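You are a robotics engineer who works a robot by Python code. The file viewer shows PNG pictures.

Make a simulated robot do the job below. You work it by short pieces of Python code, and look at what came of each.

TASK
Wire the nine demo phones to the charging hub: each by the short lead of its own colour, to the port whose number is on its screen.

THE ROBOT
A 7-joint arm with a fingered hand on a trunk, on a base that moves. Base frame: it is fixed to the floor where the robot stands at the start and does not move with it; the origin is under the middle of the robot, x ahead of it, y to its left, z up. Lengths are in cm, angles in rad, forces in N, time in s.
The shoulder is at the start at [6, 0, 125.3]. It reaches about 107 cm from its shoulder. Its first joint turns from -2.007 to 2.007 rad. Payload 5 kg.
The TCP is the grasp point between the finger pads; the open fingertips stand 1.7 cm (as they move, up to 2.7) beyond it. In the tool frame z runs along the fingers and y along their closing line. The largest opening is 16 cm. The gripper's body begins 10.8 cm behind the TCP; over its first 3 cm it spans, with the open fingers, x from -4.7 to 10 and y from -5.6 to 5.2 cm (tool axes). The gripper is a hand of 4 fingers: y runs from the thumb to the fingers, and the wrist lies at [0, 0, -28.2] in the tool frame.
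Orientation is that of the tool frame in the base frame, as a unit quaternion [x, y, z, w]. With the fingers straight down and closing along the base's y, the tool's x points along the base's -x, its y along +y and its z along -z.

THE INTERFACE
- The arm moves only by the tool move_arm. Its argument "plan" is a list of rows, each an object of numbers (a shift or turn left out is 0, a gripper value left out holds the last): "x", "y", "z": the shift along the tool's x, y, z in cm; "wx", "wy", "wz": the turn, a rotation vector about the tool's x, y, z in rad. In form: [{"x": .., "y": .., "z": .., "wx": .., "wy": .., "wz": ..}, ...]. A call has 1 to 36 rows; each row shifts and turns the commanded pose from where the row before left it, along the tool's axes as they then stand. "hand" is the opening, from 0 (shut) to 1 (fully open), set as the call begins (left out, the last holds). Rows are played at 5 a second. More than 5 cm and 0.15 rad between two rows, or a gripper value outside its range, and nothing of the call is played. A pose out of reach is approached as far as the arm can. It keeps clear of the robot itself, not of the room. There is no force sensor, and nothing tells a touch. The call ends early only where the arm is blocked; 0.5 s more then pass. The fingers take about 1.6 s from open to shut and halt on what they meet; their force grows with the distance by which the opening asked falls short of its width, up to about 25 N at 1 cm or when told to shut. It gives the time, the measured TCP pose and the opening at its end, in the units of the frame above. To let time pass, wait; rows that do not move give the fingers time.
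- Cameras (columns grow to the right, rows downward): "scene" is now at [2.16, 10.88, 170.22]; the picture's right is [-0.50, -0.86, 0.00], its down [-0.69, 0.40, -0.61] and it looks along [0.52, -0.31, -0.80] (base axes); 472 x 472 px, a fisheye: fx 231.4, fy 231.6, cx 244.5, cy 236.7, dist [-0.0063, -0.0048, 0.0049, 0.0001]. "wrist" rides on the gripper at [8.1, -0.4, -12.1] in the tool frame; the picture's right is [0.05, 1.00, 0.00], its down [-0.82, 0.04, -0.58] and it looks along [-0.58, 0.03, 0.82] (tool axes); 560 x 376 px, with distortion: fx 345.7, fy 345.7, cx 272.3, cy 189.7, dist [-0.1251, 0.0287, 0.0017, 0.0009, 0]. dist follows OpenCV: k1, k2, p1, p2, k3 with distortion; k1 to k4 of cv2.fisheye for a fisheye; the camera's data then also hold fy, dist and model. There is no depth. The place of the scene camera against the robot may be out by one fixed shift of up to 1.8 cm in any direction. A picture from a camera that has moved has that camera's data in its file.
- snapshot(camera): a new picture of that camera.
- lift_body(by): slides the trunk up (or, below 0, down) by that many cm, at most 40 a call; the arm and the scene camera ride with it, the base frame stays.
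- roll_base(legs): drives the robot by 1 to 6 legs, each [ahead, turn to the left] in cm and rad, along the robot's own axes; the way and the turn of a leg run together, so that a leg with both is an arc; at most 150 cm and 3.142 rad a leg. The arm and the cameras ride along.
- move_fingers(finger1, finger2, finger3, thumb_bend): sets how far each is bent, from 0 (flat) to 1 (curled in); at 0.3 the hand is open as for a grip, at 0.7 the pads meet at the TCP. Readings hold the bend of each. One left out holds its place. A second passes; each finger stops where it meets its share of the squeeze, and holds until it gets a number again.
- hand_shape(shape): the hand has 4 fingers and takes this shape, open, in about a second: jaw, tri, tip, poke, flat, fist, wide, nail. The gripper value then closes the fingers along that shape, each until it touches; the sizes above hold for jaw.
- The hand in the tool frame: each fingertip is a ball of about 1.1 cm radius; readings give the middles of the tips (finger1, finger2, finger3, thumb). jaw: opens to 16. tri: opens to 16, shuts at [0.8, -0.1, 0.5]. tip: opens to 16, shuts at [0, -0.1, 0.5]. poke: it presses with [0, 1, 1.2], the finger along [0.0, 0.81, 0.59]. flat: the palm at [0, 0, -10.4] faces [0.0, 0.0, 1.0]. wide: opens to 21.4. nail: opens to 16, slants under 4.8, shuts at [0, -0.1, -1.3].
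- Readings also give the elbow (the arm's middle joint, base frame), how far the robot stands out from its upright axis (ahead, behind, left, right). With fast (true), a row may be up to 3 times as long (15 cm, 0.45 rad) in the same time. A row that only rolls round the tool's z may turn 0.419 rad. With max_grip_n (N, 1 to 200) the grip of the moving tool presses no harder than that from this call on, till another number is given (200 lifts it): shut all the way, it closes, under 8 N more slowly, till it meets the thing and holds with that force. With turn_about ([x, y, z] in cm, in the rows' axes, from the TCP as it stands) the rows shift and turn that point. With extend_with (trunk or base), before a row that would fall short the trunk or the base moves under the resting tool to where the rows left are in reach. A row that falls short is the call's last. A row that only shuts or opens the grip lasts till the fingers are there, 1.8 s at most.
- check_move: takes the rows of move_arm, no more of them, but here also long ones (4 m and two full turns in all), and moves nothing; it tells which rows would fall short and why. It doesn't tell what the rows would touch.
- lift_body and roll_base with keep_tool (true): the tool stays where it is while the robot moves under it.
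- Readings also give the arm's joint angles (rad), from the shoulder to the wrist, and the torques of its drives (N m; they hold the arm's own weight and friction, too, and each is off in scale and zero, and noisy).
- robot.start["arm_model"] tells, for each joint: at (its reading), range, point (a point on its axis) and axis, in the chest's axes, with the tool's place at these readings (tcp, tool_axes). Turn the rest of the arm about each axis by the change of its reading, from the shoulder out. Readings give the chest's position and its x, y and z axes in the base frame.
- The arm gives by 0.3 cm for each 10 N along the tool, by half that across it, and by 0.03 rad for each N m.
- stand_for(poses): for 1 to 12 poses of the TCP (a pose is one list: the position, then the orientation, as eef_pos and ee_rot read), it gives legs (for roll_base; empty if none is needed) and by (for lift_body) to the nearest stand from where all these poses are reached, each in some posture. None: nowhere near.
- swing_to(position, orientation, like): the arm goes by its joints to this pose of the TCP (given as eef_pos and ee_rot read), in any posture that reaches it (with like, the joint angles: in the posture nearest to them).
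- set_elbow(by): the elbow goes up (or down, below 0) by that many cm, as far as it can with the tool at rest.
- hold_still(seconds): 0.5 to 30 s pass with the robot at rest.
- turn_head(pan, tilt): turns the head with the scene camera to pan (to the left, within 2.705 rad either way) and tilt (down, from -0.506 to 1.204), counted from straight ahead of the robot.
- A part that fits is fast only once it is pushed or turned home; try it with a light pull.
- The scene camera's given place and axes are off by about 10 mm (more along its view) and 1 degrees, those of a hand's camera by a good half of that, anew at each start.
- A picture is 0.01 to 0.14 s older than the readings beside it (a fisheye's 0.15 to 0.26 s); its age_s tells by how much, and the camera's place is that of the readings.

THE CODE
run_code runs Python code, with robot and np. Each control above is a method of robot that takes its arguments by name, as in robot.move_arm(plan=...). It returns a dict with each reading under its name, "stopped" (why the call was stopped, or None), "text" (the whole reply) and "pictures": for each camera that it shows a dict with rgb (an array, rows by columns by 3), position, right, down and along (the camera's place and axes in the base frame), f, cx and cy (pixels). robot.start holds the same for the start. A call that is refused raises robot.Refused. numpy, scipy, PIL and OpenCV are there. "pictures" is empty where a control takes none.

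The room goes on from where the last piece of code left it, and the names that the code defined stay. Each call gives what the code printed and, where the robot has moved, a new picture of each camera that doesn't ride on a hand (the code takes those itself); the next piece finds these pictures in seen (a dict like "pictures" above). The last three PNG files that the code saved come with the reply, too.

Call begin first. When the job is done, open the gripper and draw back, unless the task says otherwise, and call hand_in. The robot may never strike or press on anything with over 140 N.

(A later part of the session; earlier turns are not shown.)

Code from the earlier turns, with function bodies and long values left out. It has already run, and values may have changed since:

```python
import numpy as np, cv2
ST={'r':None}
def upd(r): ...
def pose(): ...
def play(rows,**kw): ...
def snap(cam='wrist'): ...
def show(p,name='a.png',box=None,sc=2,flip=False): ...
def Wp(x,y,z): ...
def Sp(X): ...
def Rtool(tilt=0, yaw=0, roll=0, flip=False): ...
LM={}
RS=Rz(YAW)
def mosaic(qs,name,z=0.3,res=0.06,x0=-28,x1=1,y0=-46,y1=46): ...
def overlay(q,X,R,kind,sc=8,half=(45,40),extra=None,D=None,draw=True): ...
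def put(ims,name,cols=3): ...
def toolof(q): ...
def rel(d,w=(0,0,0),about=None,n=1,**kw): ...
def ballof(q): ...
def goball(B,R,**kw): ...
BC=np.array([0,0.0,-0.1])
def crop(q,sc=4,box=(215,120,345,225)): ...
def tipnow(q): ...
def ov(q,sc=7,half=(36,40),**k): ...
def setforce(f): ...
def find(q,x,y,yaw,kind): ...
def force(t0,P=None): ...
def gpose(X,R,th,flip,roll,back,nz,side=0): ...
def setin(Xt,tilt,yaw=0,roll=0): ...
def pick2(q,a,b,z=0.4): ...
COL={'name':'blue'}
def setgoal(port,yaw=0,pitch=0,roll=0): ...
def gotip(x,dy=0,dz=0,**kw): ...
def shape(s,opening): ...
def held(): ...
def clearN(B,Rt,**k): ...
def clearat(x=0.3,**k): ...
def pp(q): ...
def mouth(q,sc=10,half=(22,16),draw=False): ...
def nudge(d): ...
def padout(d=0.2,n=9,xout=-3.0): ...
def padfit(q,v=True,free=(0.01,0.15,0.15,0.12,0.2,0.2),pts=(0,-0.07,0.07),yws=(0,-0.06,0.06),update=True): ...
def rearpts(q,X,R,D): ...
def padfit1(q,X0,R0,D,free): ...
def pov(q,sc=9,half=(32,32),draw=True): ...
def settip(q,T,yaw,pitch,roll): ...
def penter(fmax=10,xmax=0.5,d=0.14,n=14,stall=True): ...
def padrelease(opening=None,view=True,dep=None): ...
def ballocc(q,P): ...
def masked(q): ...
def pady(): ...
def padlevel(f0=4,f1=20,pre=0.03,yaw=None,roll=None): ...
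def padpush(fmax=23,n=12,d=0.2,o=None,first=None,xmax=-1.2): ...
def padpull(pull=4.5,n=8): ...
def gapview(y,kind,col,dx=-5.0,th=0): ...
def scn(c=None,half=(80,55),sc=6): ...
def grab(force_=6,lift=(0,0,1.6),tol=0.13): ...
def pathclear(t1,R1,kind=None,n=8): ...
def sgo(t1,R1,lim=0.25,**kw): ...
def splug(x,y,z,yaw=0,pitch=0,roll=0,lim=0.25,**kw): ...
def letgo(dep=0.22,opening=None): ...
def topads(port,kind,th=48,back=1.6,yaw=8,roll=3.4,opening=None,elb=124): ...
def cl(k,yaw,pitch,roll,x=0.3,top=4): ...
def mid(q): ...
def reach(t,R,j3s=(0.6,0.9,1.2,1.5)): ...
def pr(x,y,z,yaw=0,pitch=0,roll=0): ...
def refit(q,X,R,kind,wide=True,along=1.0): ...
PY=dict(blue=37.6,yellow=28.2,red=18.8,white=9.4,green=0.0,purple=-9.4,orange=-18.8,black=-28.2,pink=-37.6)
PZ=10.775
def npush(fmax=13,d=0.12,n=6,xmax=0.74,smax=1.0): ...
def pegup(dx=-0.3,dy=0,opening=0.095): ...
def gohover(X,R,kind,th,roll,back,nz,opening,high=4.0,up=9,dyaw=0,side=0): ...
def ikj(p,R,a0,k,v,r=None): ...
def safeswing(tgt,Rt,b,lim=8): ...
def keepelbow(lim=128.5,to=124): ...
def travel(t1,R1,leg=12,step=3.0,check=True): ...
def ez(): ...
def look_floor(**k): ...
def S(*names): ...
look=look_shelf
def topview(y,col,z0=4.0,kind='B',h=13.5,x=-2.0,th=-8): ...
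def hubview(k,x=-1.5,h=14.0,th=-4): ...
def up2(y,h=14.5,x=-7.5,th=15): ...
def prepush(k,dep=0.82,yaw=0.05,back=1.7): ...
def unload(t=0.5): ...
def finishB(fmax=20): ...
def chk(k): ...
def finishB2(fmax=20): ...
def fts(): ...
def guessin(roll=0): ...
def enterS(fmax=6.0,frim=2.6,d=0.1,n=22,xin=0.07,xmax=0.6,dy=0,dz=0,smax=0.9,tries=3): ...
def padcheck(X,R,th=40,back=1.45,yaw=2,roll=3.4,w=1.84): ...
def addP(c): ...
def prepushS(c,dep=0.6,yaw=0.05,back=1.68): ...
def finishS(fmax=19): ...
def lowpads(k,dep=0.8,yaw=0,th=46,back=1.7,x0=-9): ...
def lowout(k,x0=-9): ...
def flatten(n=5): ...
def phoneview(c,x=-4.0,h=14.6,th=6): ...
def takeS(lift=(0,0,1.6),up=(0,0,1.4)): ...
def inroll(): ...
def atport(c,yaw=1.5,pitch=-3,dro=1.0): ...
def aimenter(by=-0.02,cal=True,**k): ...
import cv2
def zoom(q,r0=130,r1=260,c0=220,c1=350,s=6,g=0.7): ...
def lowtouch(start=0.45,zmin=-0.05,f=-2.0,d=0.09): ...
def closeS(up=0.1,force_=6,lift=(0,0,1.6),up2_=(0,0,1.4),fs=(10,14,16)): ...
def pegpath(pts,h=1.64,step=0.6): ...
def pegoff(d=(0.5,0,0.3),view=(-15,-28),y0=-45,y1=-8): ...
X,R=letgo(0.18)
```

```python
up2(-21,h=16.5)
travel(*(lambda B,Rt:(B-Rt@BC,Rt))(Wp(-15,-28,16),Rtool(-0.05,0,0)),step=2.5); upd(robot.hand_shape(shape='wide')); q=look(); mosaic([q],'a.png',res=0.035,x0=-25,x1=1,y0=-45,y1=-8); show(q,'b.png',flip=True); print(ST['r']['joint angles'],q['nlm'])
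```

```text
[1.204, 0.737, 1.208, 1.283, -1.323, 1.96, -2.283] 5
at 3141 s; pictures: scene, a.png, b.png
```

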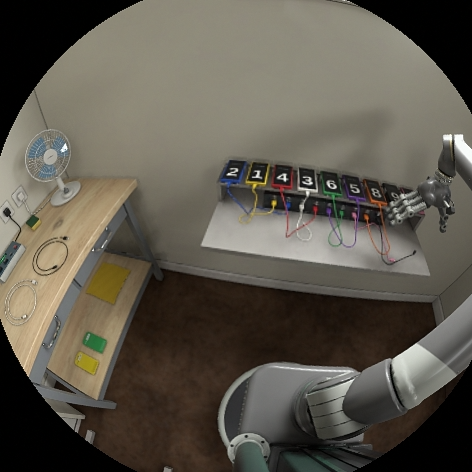

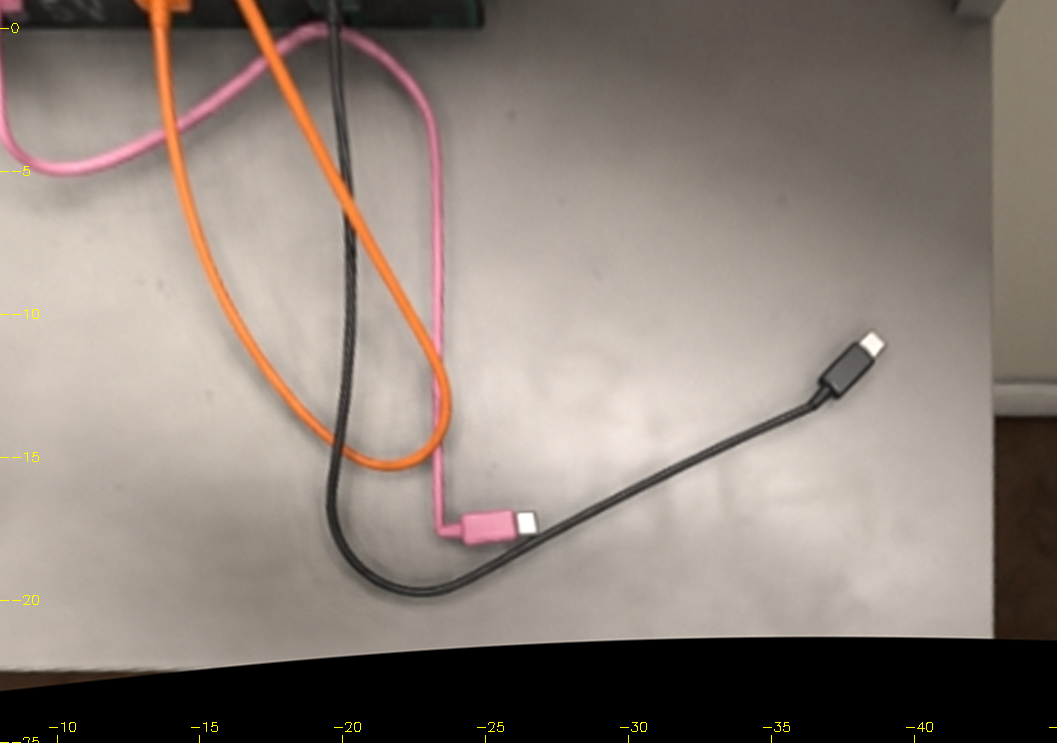

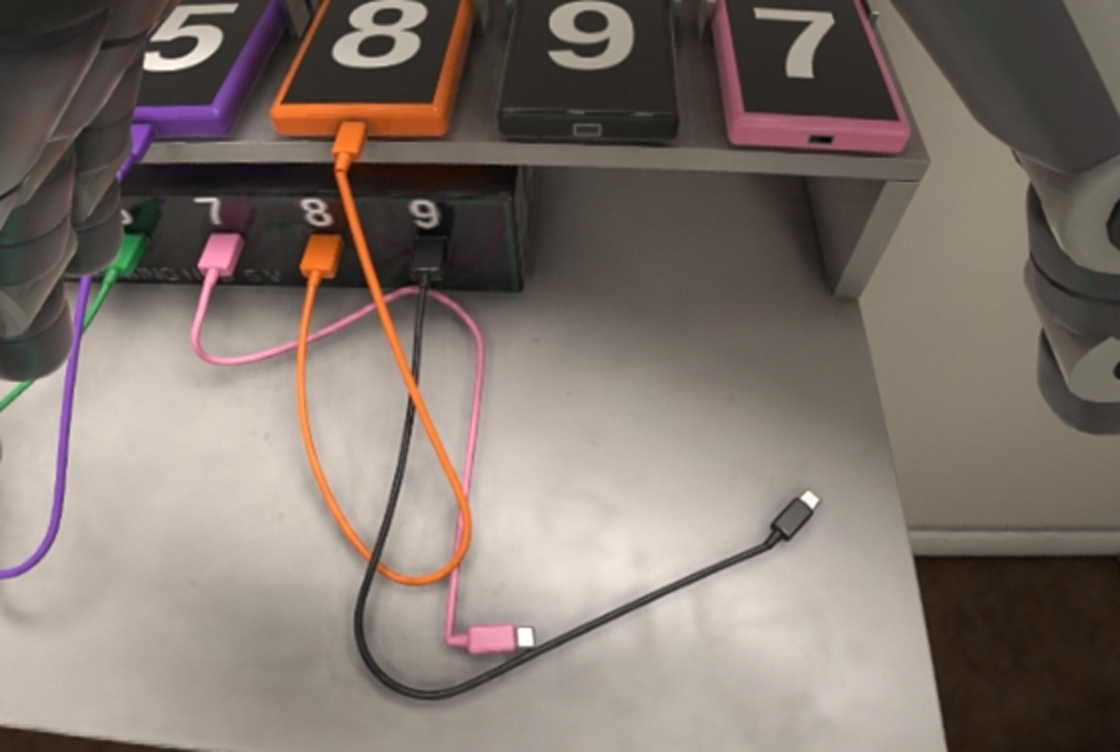

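```python
COL['name']='black'
x,y,yaw=pick2(q,(783,533),(803,506),z=0.55); print(x,y,yaw)
X,R=find(q,x,y,yaw,'S')
shape('nail',0.09)
ST['G']=dict(kind='S',dyaw=3); B,Rt=gpose(X,R,8,False,2,1.35,0.2); print(Sp(B),[Sp(B-Rt@BC+Rt@np.array(f)) for f in ST['r']['fingertips']])
print([clearN(B+[0,0,h],Rt,w=1.5,top=3) for h in (0,4,6,9,12)])
put([overlay(q,X,R,'S',6,(36,50))],'a.png')
```

```text
-11.46153812636904 -38.09650033914568 -39.19789667040481
found pos [-11.339 -38.244   0.309] yaw -43.8 pitch(down+) 7.2 roll -0.3 8.0
[-12.312 -37.309   0.2  ] [array([ -6.77 , -26.158,   1.276]), array([-11.473, -36.065,   1.379]), array([ -2.27 , -29.949,   2.238]), array([-13.795, -38.762,   1.559])]
[[(0.5, 'f1', 'shelf'), (0.75, 'th', 'shelf'), (1.09, 'f2', 'shelf')], [(2.29, 'f3', 'upper'), (2.81, 'f3', 'phones'), (4.39, 'f3', 'hub')], [(1.69, 'f3', 'phones'), (1.69, 'f3', 'upper'), (4.56, 'f3', 'hub')], [(1.09, 'f3', 'phones'), (2.28, 'f3', 'upper'), (5.57, 'f1', 'phones')], [(2.54, 'f3', 'phones'), (4.55, 'f3', 'upper'), (5.88, 'f1', 'phones')]]
at 3145 s; pictures: scene, a.png
```

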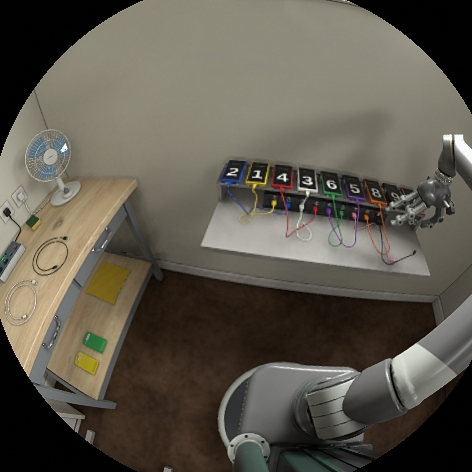

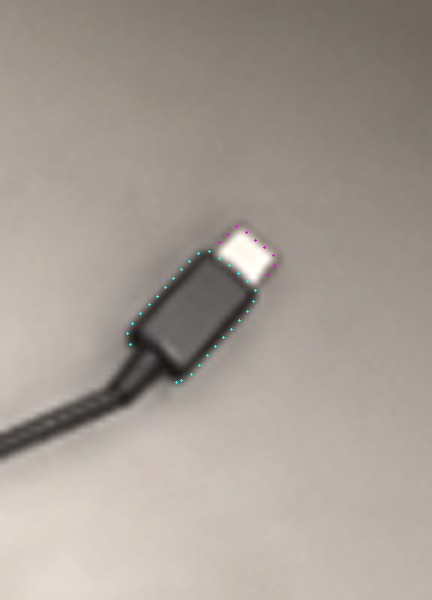

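```python
goball(Wp(-14.5,-37,15),Rtool(np.radians(8),np.radians(-35),np.radians(2)))
X,R=gohover(X,R,'S',8,2.3,1.35,0.19,0.09,dyaw=8)
```

```text
[[(0.56, 'f1', 'shelf'), (0.72, 'th', 'shelf')], [(2.86, 'f3', 'upper'), (3.32, 'f3', 'phones')]]
[1.311, 0.855, 1.196, 1.321, -1.281, 1.576, -1.562]
far  pos [-11.274 -38.393   0.294] yaw -44.9 pitch(down+) 5.7 roll -0.1 6.81
near pos [-11.366 -38.262   0.291] yaw -44.7 pitch(down+) 4.5 roll -0.0 5.07
hover lm 0 N [-12.163 -37.361   0.875] tq [-24.32, 8.98, -8.13, 0.11, -0.25, -0.11] f2 [1.7, -1.21] th [-2.05, -1.4] idle [12.44, -1.54] [12.48, -1.53] w 1.34
at 3150 s; pictures: scene, a.png, b.png
```

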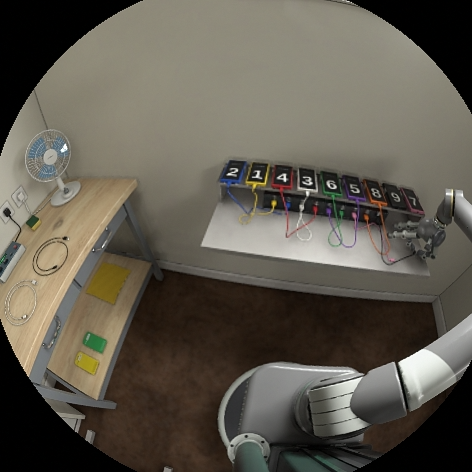

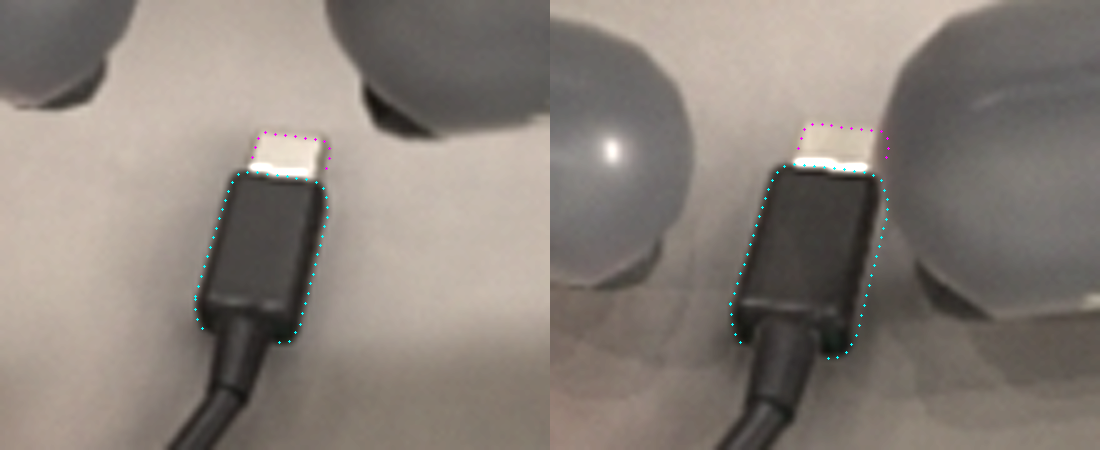

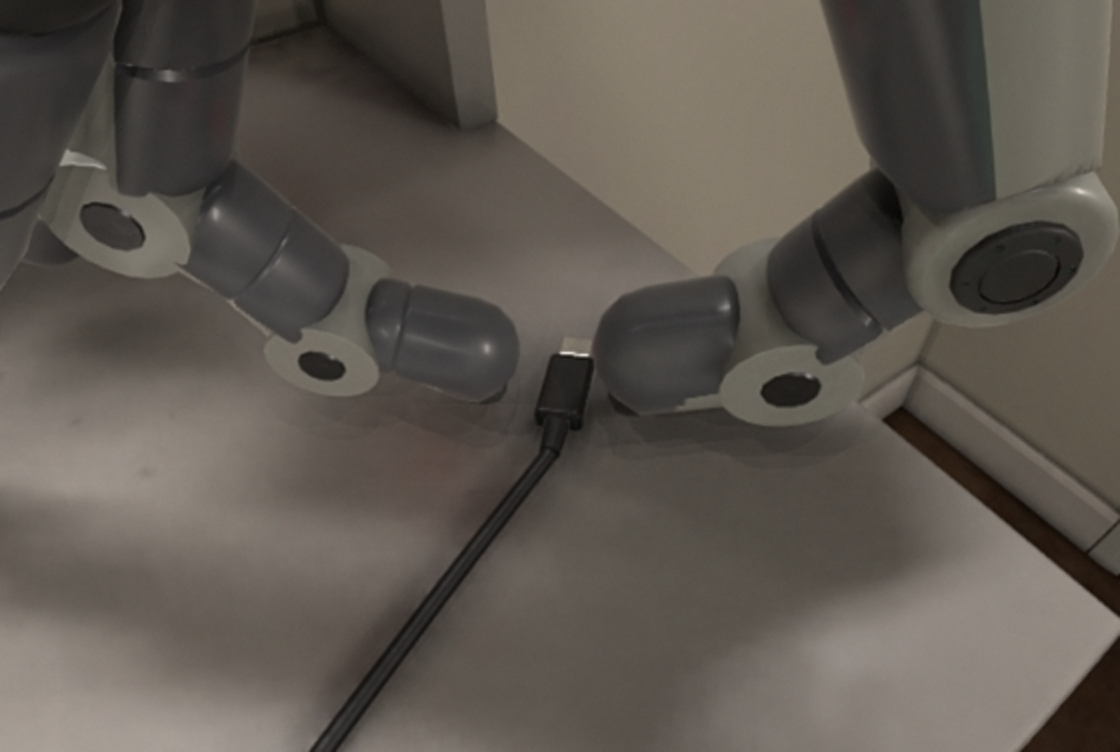

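```python
q,F=lowtouch(start=0.5,zmin=-0.1); print(ST['r']['fingertips'])
```

```text
low lm 0 N [-12.352 -37.278   0.552] err [-0.19  0.05 -0.05] F [ 0.2 -0.2  0.4] plug z 0.28
 low lm 0 N [-12.451 -37.207   0.433] err [-0.25  0.01  0.07] F [ 0.  -0.4 -0.2] plug z 0.29
 low lm 0 N [-12.714 -37.226   0.423] err [-0.08  0.17  0.08] F [ 0.1 -0.3 -0. ] plug z 0.29
 low lm 0 N [-12.63  -36.898   0.447] err [ 0.02 -0.29  0.05] F [ 0.2 -0.2 -0.2] plug z 0.29
 low lm 0 N [-12.624 -37.096   0.177] err [-0.11  0.09  0.32] F [ 0.2  0.  -0.5] plug z 0.29
 low lm 0 N [-12.68  -37.021   0.198] err [-0.08  0.03  0.3 ] F [ 0.2 -0.2 -0.3] plug z 0.29
 low lm 0 N [-12.672 -36.932   0.022] err [ 0.17 -0.04  0.48] F [ 0.6  0.2 -2. ] plug z 0.30
 low lm 0 N [-12.632 -37.077   0.029] err [-0.04 -0.03  0.47] F [-0.1  0.2 -2.7] plug z 0.30
[[2.97, 12.44, -1.54], [0.06, 1.7, -1.21], [-3.05, 12.48, -1.53], [0.08, -1.91, -1.39]]
at 3156 s; pictures: scene, a.png
```

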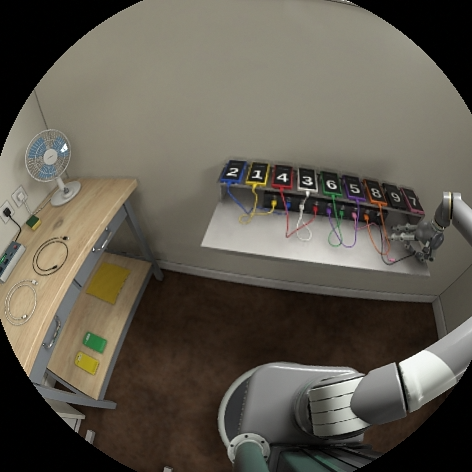

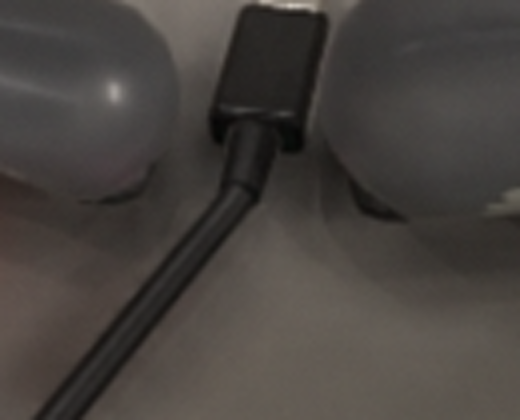

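```python
def fwd(a,s=0,z=0):
    R_=pose()[1]; f=-R_[:,0].copy(); f[2]=0; f/=np.linalg.norm(f); l=np.cross([0,0,1],f)
    rel((f*a+l*s+np.array([0,0,z]))@RS)
fwd(0,0,0.25); fwd(0.6,-0.05,0); q=look()
def g(im,gm=0.6): return (255*(im/255.)**gm).astype(np.uint8)
put([g(crop(q)),crop(ST['G']['q'][0]) if 'q' in ST['G'] else g(crop(q))],'a.png'); print(Sp(ballof(q)[0]),force(ST['t0']).round(1))
```

```text
[-12.195 -37.472   0.162] [ 0.1 -0.1 -0. ]
at 3157 s; pictures: scene, a.png
```

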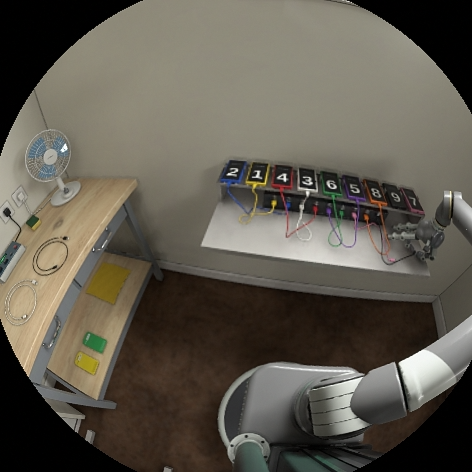

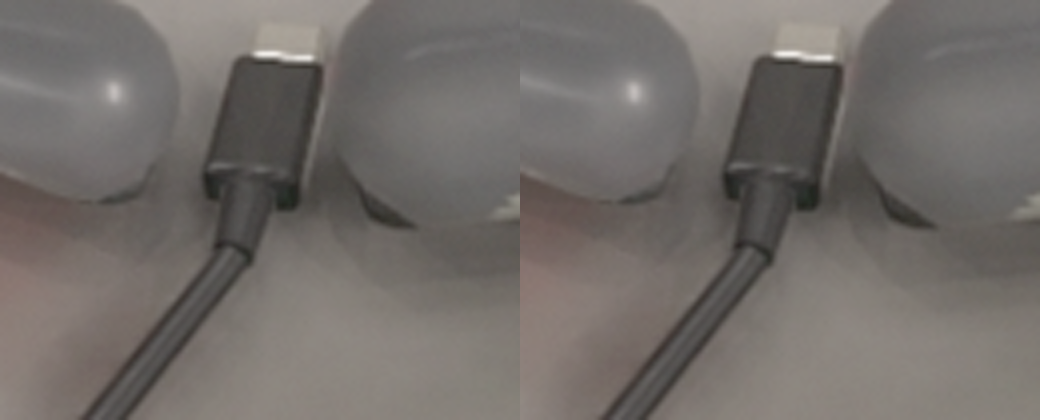

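```python
fwd(-0.08,0,-0.1); q=look(); print(Sp(ballof(q)[0]),force(ST['t0']).round(1)); o=[g(crop(q))]
for i in range(3):
    if force(ST['t0'])[2]<-1.7: break
    rel((0,0,-0.07)); q=look(); print(Sp(ballof(q)[0]),force(ST['t0']).round(1)); o.append(g(crop(q)))
put(o,'a.png')
```

```text
[-12.3   -37.398   0.041] [-0.  -0.   0.2]
[-12.312 -37.513  -0.013] [ 0.5 -0.1 -1.2]
[-12.215 -37.295  -0.062] [-1.1  0.4 -2.1]
at 3159 s; pictures: scene, a.png
```

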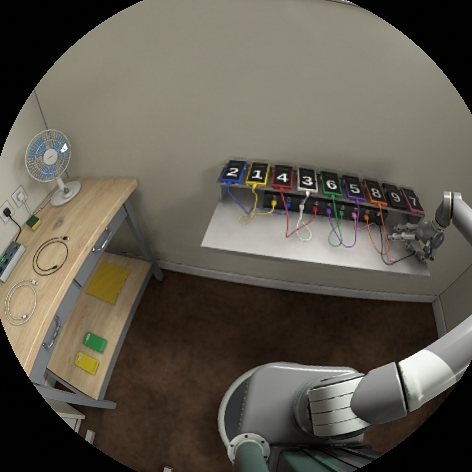

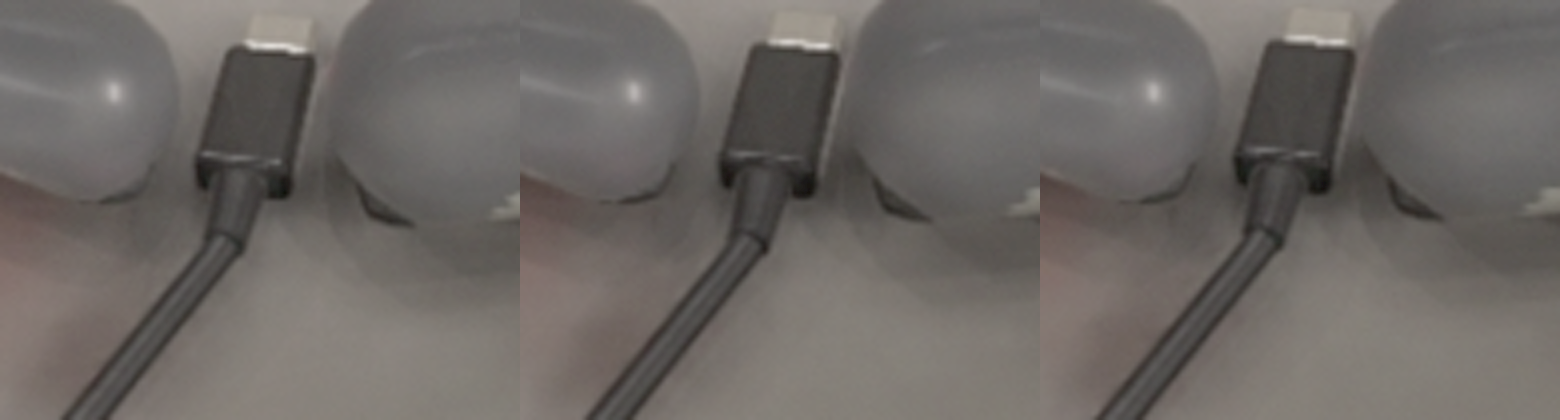

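```python
rel((0,0,0.1)); q0=look()
play([{}],hand=0.0,max_grip_n=6); q1=snap(); print(fts(),force(ST['t0']).round(1))
rel((-0.3,0,1.6),n=2); q2=look(); print('held',held(),fts())
put([g(crop(j)) for j in (q0,q1,q2)],'c.png')
if held():
    rel((-0.5,0,1.4),n=2)
    for f in (10,14,16): setforce(f)
    flatten(); setin([-1.38,-0.09,0.0],10,-1.5,-2.8); q=look(); print(fts())
    put([g(ov(q,sc=9,half=(30,32))),g(ov(q,sc=9,half=(30,32),draw=False))],'a.png'); show(q,'b.png',flip=True)
```

```text
f2 [1.14, -1.19] th [-1.57, -1.38] gap 0.41 [-0.8 -1.5 -2.9]
held True f2 [1.2, -1.19] th [-1.52, -1.43] gap 0.42
NOT FLAT [0.14, 0.74, 0.0, 0.86]
Traceback (most recent call last):
  File "code511", line 8, in <module>
    flatten(); setin([-1.38,-0.09,0.0],10,-1.5,-2.8); q=look(); print(fts())
    ~~~~~~~^^
  File "code442", line 5, in flatten
    print('NOT FLAT',ST['r']['bend']); raise RuntimeError('idle fingers not flat')
                                       ^^^^^^^^^^^^^^^^^^^^^^^^^^^^^^^^^^^^^^^^^^^
RuntimeError: idle fingers not flat
at 3172 s; pictures: scene, c.png
```

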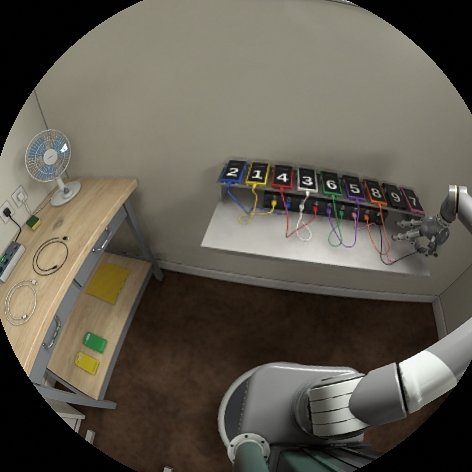

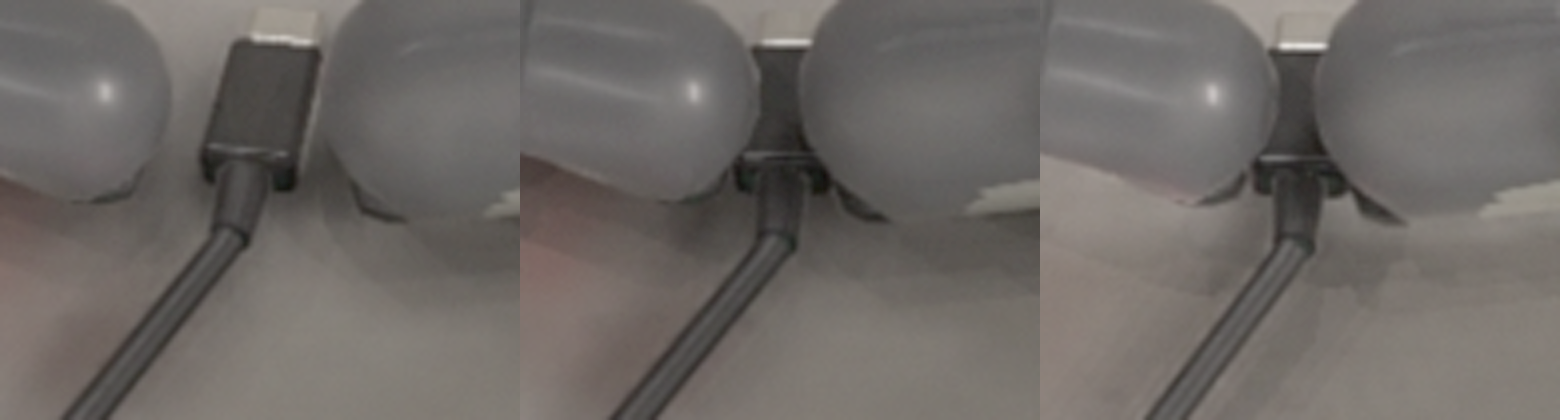

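```python
q=look(); print(fts(),ST['r']['fingertips'],ST['r']['bend'],force(ST['t0']).round(1),Sp(ballof(q)[0])); print(ST['r']['text'][:900])
put([zoom(q)],'a.png'); show(q,'b.png',flip=True)
s=robot.snapshot(camera='scene')['pictures']['scene']['rgb']
put([cv2.resize(s[180:300,350:470],None,fx=8,fy=8,interpolation=cv2.INTER_CUBIC)],'c.png')
```

```text
f2 [1.06, -1.05] th [-1.52, -1.43] gap 0.28 [[2.99, 10.92, -0.16], [0.02, 1.06, -1.05], [-2.97, 12.58, -1.63], [0.0, -1.52, -1.43]] [0.14, 0.74, 0.0, 0.86] [ 0.2 -0.3 -0.7] [-13.043 -37.324   2.985]
clock: 3172.1
eef_pos: [63.83, -53.75, 87.87]
ee_rot: [0.373, 0.925, -0.009, 0.071]
gripper_width: 11.31
shape: fingers
bend: [0.14, 0.74, 0.0, 0.86]
fingertips: [[2.99, 10.92, -0.16], [0.02, 1.06, -1.05], [-2.97, 12.58, -1.63], [0.0, -1.52, -1.43]]
joint angles: [1.347, 0.915, 1.187, 1.438, -1.307, 1.442, -1.435]
joint torques: [0.31, -24.34, 8.9, -8.35, 0.13, -0.2, -0.13]
elbow: [23.35, -39.87, 121.5]
trunk travel left (down, up): [-60.1, 38.9]
robot x, y, heading: [9.69, -8.61, -0.105]
stands out: [70.2, 30.2, 34.5, 46.6]
chest position: [9.72, -8.46, 99.21]
chest axes: [[0.9945, -0.105, -0.0001], [0.105, 0.9945, 0.0001], [0.0, -0.0001, 1.0]]
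head pan, tilt: [0.148, 0.85]
at 3172 s; pictures: a.png, b.png, c.png
```

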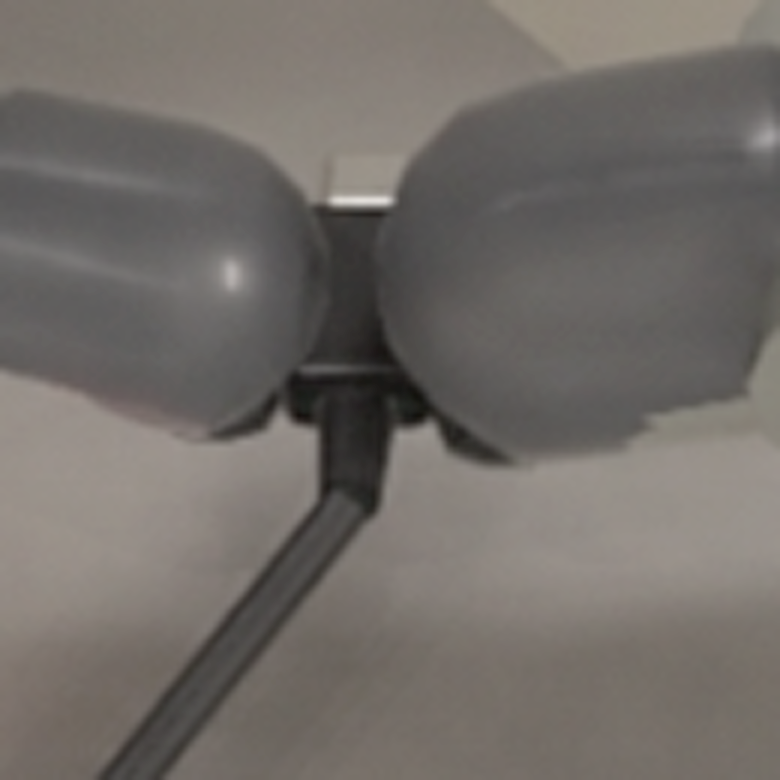

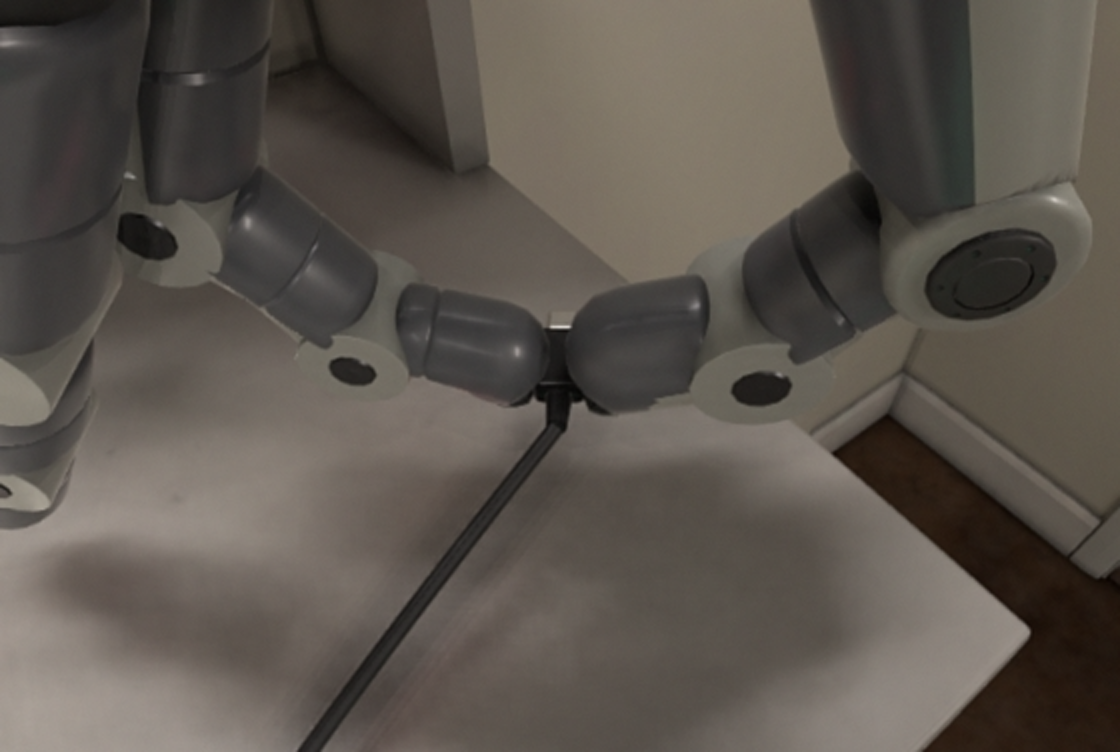

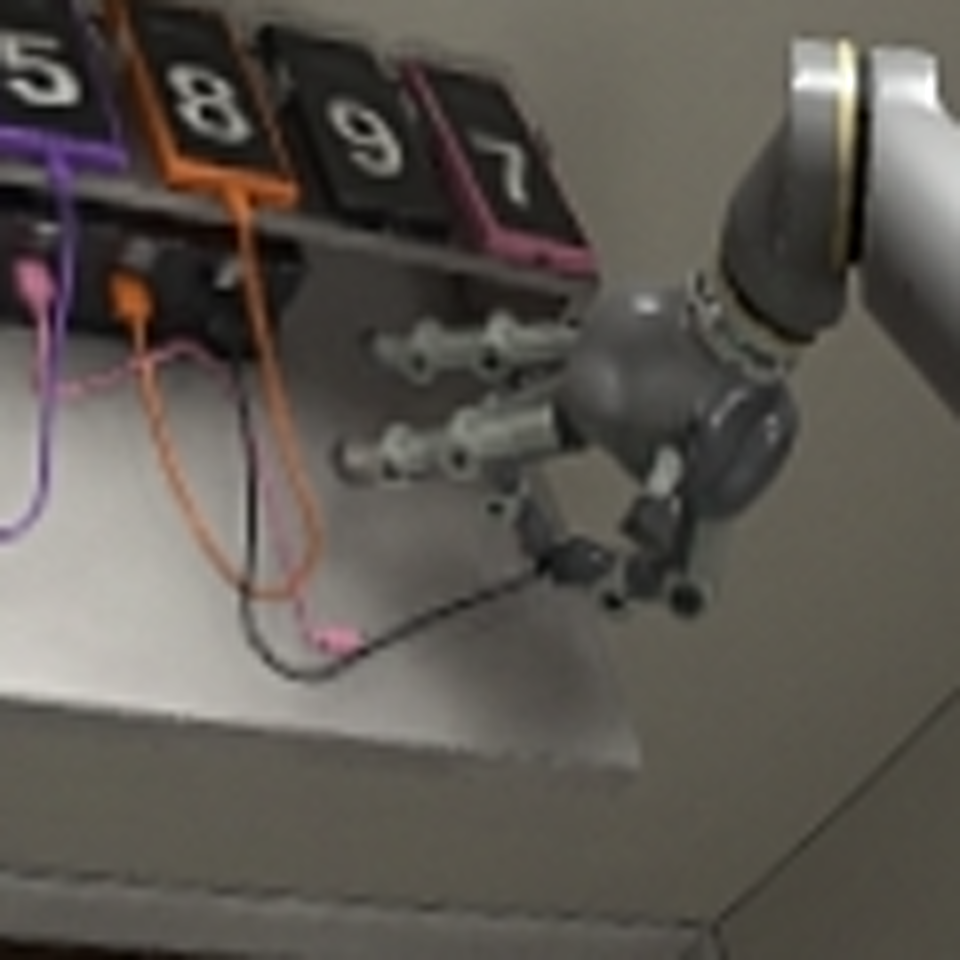

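```python
setin([-1.36,-0.07,0.0],10,-1.2,-2.6)
splug(-13,-36.5,8,-36,-3,0)
for i in range(3):
    upd(robot.move_fingers(finger1=0.0)); print(ST['r']['bend'],ST['r']['fingertips'][0],fts())
    if ST['r']['bend'][0]<0.04: break
q=look(); put([g(ov(q,sc=9,half=(30,32))),g(ov(q,sc=9,half=(30,32),draw=False))],'a.png')
```

```text
[0.13, 0.74, 0.0, 0.86] [3.02, 10.96, -0.3] f2 [1.06, -1.05] th [-1.52, -1.43] gap 0.28
[0.13, 0.74, 0.0, 0.86] [3.02, 10.96, -0.3] f2 [1.06, -1.05] th [-1.52, -1.43] gap 0.28
[0.13, 0.74, 0.0, 0.86] [3.02, 10.96, -0.3] f2 [1.06, -1.05] th [-1.52, -1.43] gap 0.28
at 3176 s; pictures: scene, a.png
```

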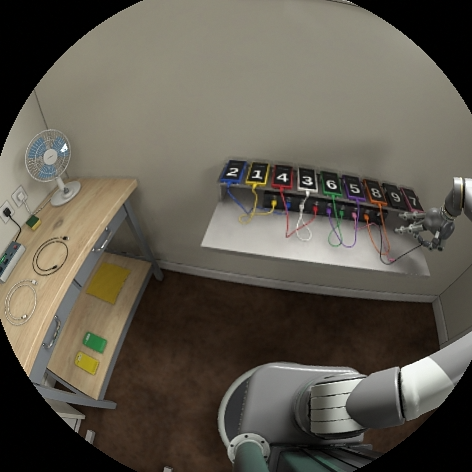

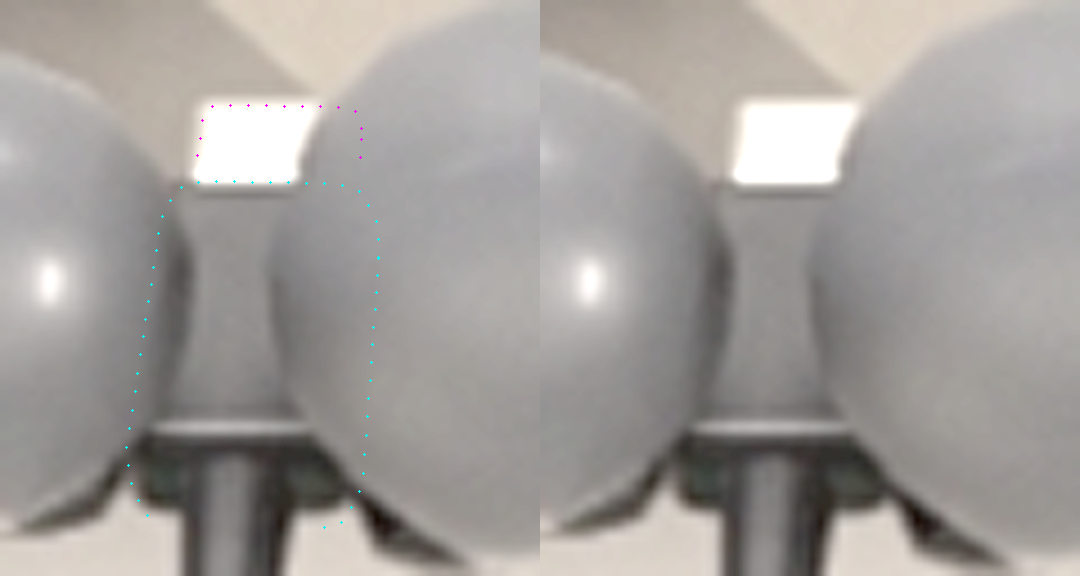

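```python
setin([-1.37,-0.07,0.0],11.3,-1.0,-2.6)
splug(-13,-34,14,-25,-3,0); q1=look()
travel(*pr(-11,-28.5,15.5,0,-3,0),step=2.5); q2=look(); print(fts(),ST['r']['joint angles'])
splug(-5.5,PY['black'],13.5,1,-3,0); 
G=ST['G']; keep=(G['Xt'].copy(),G['Rr'].copy())
q=atport('black',yaw=1.0,dro=3.0); show(q2,'c.png',flip=True)
```

```text
f2 [1.06, -1.05] th [-1.52, -1.43] gap 0.28 [1.456, 0.817, 1.471, 1.484, -1.229, 1.559, -2.044]
roll 0.4 [(0.63, 'f3', 'phones'), (0.89, 'thtip', 'phones'), (1.01, 'th', 'phones'), (1.1, 'f2tip', 'phones')]
  infit in tool [-1.366 -0.023 -0.04 ] tilt 9.7 yaw -1.8 roll -7.1 5.0 reg 0.65
2 pos [ -3.287 -28.     11.017] yaw 0.2 pitch(down+) -4.9 roll -4.3 f2 [1.06, -1.05] th [-1.52, -1.43] gap 0.28 2.22 [1.211, 0.937, 1.332, 1.297, -1.299, 1.541, -2.053]
at 3180 s; pictures: scene, a.png, b.png, c.png
```

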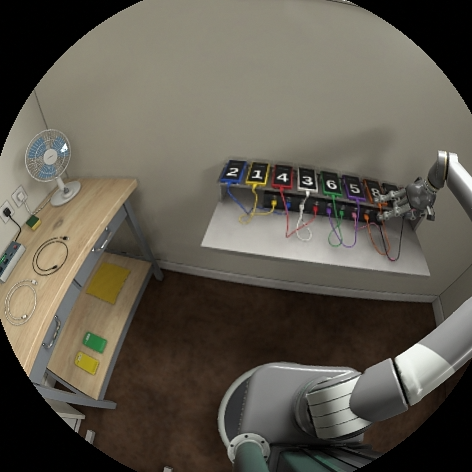

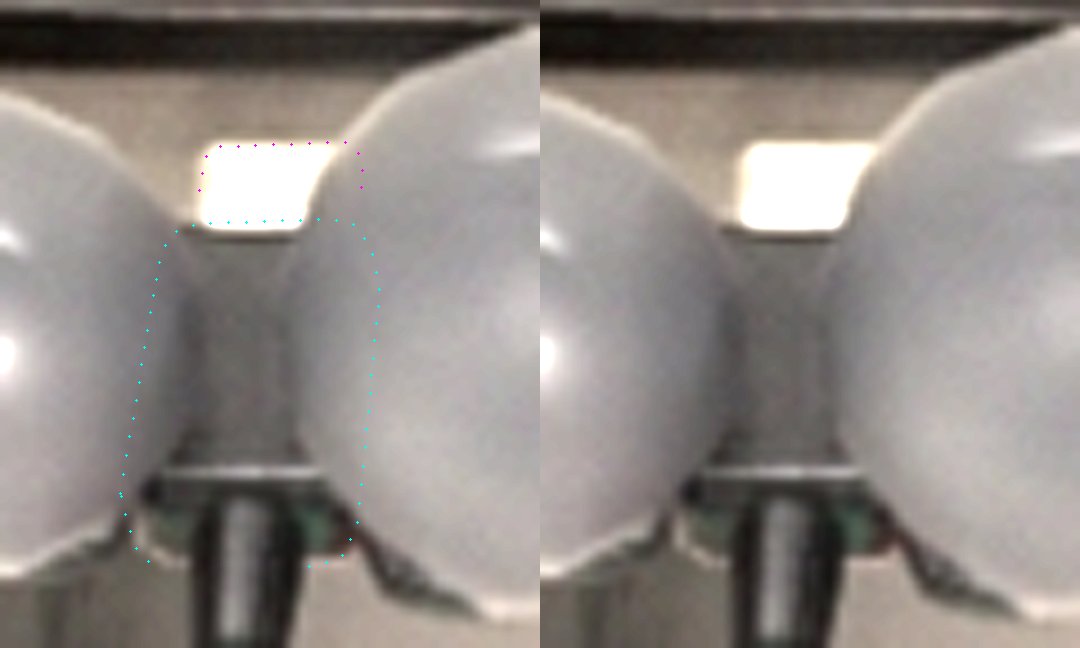

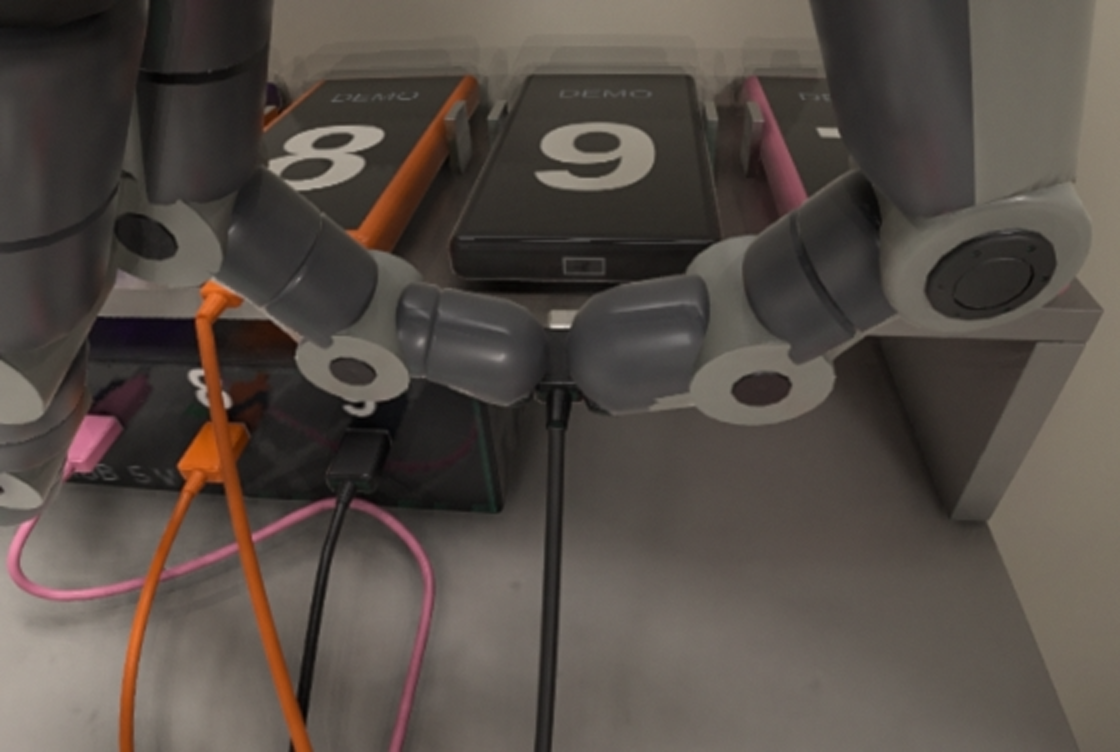

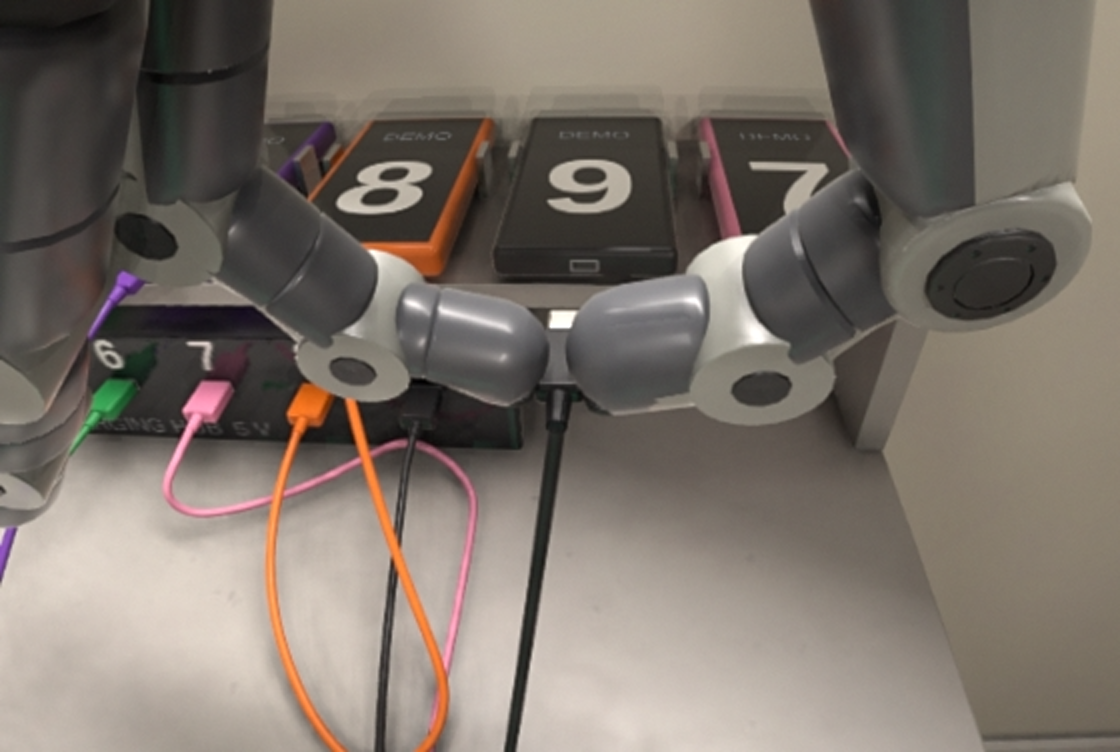

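```python
setin([-1.365,-0.06,0.01],10.8,-1.2,-2.6); q=look()
put([g(ov(q,sc=9,half=(30,36))),mouth(q)],'a.png') if False else None
put([g(ov(q,sc=9,half=(30,36))),g(ov(q,sc=9,half=(30,36),draw=False))],'a.png'); put([g(mouth(q))],'b.png')
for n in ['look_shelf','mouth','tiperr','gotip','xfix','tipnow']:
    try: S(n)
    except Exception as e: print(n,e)
print([k for k in q.keys()])
```

```text
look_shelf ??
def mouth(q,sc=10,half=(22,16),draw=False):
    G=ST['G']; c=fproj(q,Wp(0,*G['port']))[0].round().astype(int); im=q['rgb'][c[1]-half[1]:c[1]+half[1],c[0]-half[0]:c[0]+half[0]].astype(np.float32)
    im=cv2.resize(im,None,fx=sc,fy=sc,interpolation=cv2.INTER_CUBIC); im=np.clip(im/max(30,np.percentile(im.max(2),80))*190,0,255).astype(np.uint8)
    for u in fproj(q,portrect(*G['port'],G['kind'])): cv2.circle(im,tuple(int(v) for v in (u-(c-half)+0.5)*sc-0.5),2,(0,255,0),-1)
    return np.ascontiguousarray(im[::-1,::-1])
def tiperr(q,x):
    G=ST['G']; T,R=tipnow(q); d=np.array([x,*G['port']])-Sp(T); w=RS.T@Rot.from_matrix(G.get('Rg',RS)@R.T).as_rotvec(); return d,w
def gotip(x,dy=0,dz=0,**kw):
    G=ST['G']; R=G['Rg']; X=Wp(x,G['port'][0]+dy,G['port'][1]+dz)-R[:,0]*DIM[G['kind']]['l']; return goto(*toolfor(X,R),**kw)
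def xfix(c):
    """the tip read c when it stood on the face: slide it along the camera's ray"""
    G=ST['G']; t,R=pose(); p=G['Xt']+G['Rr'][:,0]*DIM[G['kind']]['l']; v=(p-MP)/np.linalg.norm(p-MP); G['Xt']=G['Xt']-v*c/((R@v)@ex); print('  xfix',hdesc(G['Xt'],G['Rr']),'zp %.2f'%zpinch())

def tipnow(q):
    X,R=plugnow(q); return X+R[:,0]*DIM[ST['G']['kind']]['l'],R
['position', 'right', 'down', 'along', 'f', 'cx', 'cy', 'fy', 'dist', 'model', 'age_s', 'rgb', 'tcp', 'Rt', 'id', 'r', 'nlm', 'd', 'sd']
at 3180 s; pictures: a.png, b.png
```

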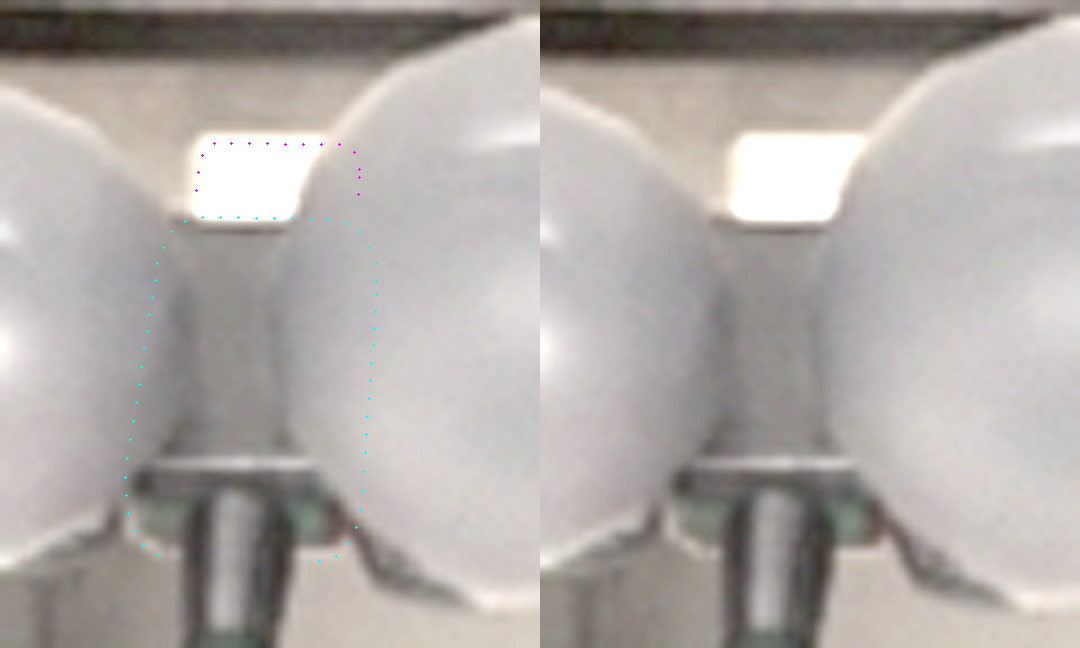

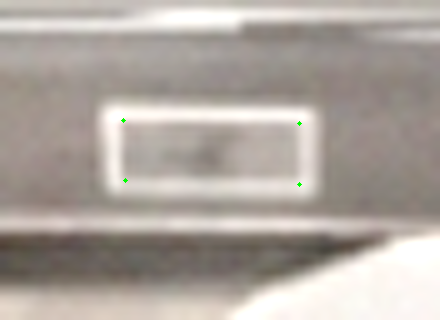

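```python
q=look(verbose=True)
print([(k,Sp(L['X']).round(1).tolist()) for k,L in LM.items() if Sp(L['X'])[1]<-12])
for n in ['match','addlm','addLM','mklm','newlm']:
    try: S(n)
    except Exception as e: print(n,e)
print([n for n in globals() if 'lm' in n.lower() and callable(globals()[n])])
```

```text
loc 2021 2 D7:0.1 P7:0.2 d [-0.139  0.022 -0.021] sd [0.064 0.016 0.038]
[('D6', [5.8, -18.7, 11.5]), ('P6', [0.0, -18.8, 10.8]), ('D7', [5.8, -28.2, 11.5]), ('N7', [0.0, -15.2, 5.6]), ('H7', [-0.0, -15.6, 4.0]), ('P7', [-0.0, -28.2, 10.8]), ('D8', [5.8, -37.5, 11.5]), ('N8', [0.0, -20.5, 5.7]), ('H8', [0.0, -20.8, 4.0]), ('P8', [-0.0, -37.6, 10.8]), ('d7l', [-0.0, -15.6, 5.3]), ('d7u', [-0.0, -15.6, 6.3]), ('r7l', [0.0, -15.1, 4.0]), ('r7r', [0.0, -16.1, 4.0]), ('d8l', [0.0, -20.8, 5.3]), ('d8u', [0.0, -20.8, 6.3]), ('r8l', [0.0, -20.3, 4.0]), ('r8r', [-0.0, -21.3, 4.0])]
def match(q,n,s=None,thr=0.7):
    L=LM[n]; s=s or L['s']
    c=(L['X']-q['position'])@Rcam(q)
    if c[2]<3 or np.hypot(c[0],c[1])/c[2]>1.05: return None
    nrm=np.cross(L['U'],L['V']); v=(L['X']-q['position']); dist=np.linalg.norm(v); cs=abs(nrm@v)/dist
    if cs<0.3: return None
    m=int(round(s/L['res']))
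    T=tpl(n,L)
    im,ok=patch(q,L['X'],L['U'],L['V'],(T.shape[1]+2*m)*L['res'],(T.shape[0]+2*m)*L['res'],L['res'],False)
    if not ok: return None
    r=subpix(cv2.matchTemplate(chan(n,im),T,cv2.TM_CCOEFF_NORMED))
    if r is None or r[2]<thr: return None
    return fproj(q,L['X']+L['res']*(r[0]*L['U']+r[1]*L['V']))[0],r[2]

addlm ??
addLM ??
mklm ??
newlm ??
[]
at 3180 s; pictures: none, as the robot has not moved
```

```python
setgoal((PY['black'],PZ),1.0,-3,0.4); print(clearat(0.25)[:4])
gotip(-0.9); q=look(verbose=True); print(Sp(tipnow(q)[0]))
ft=ST['r']['fingertips']; t,Rc=toolof(q); print([Sp(t+Rc@np.array(f)) for f in ft])
put([g(mouth(q))],'a.png'); show(q,'b.png',flip=True)
```

```text
[(0.63, 'f3', 'phones'), (0.88, 'thtip', 'phones'), (0.99, 'th', 'phones'), (1.09, 'f2tip', 'phones')]
loc 2022 2 D7:0.0 N8:0.0 d [-0.01   0.056  0.009] sd [0.027 0.015 0.021]
[ -1.027 -28.179  10.794]
[array([ -6.526, -17.334,  10.61 ]), array([ -3.389, -27.179,  11.509]), array([ -1.085, -15.59 ,  13.363]), array([ -3.355, -29.777,  11.738])]
at 3181 s; pictures: scene, a.png, b.png
```

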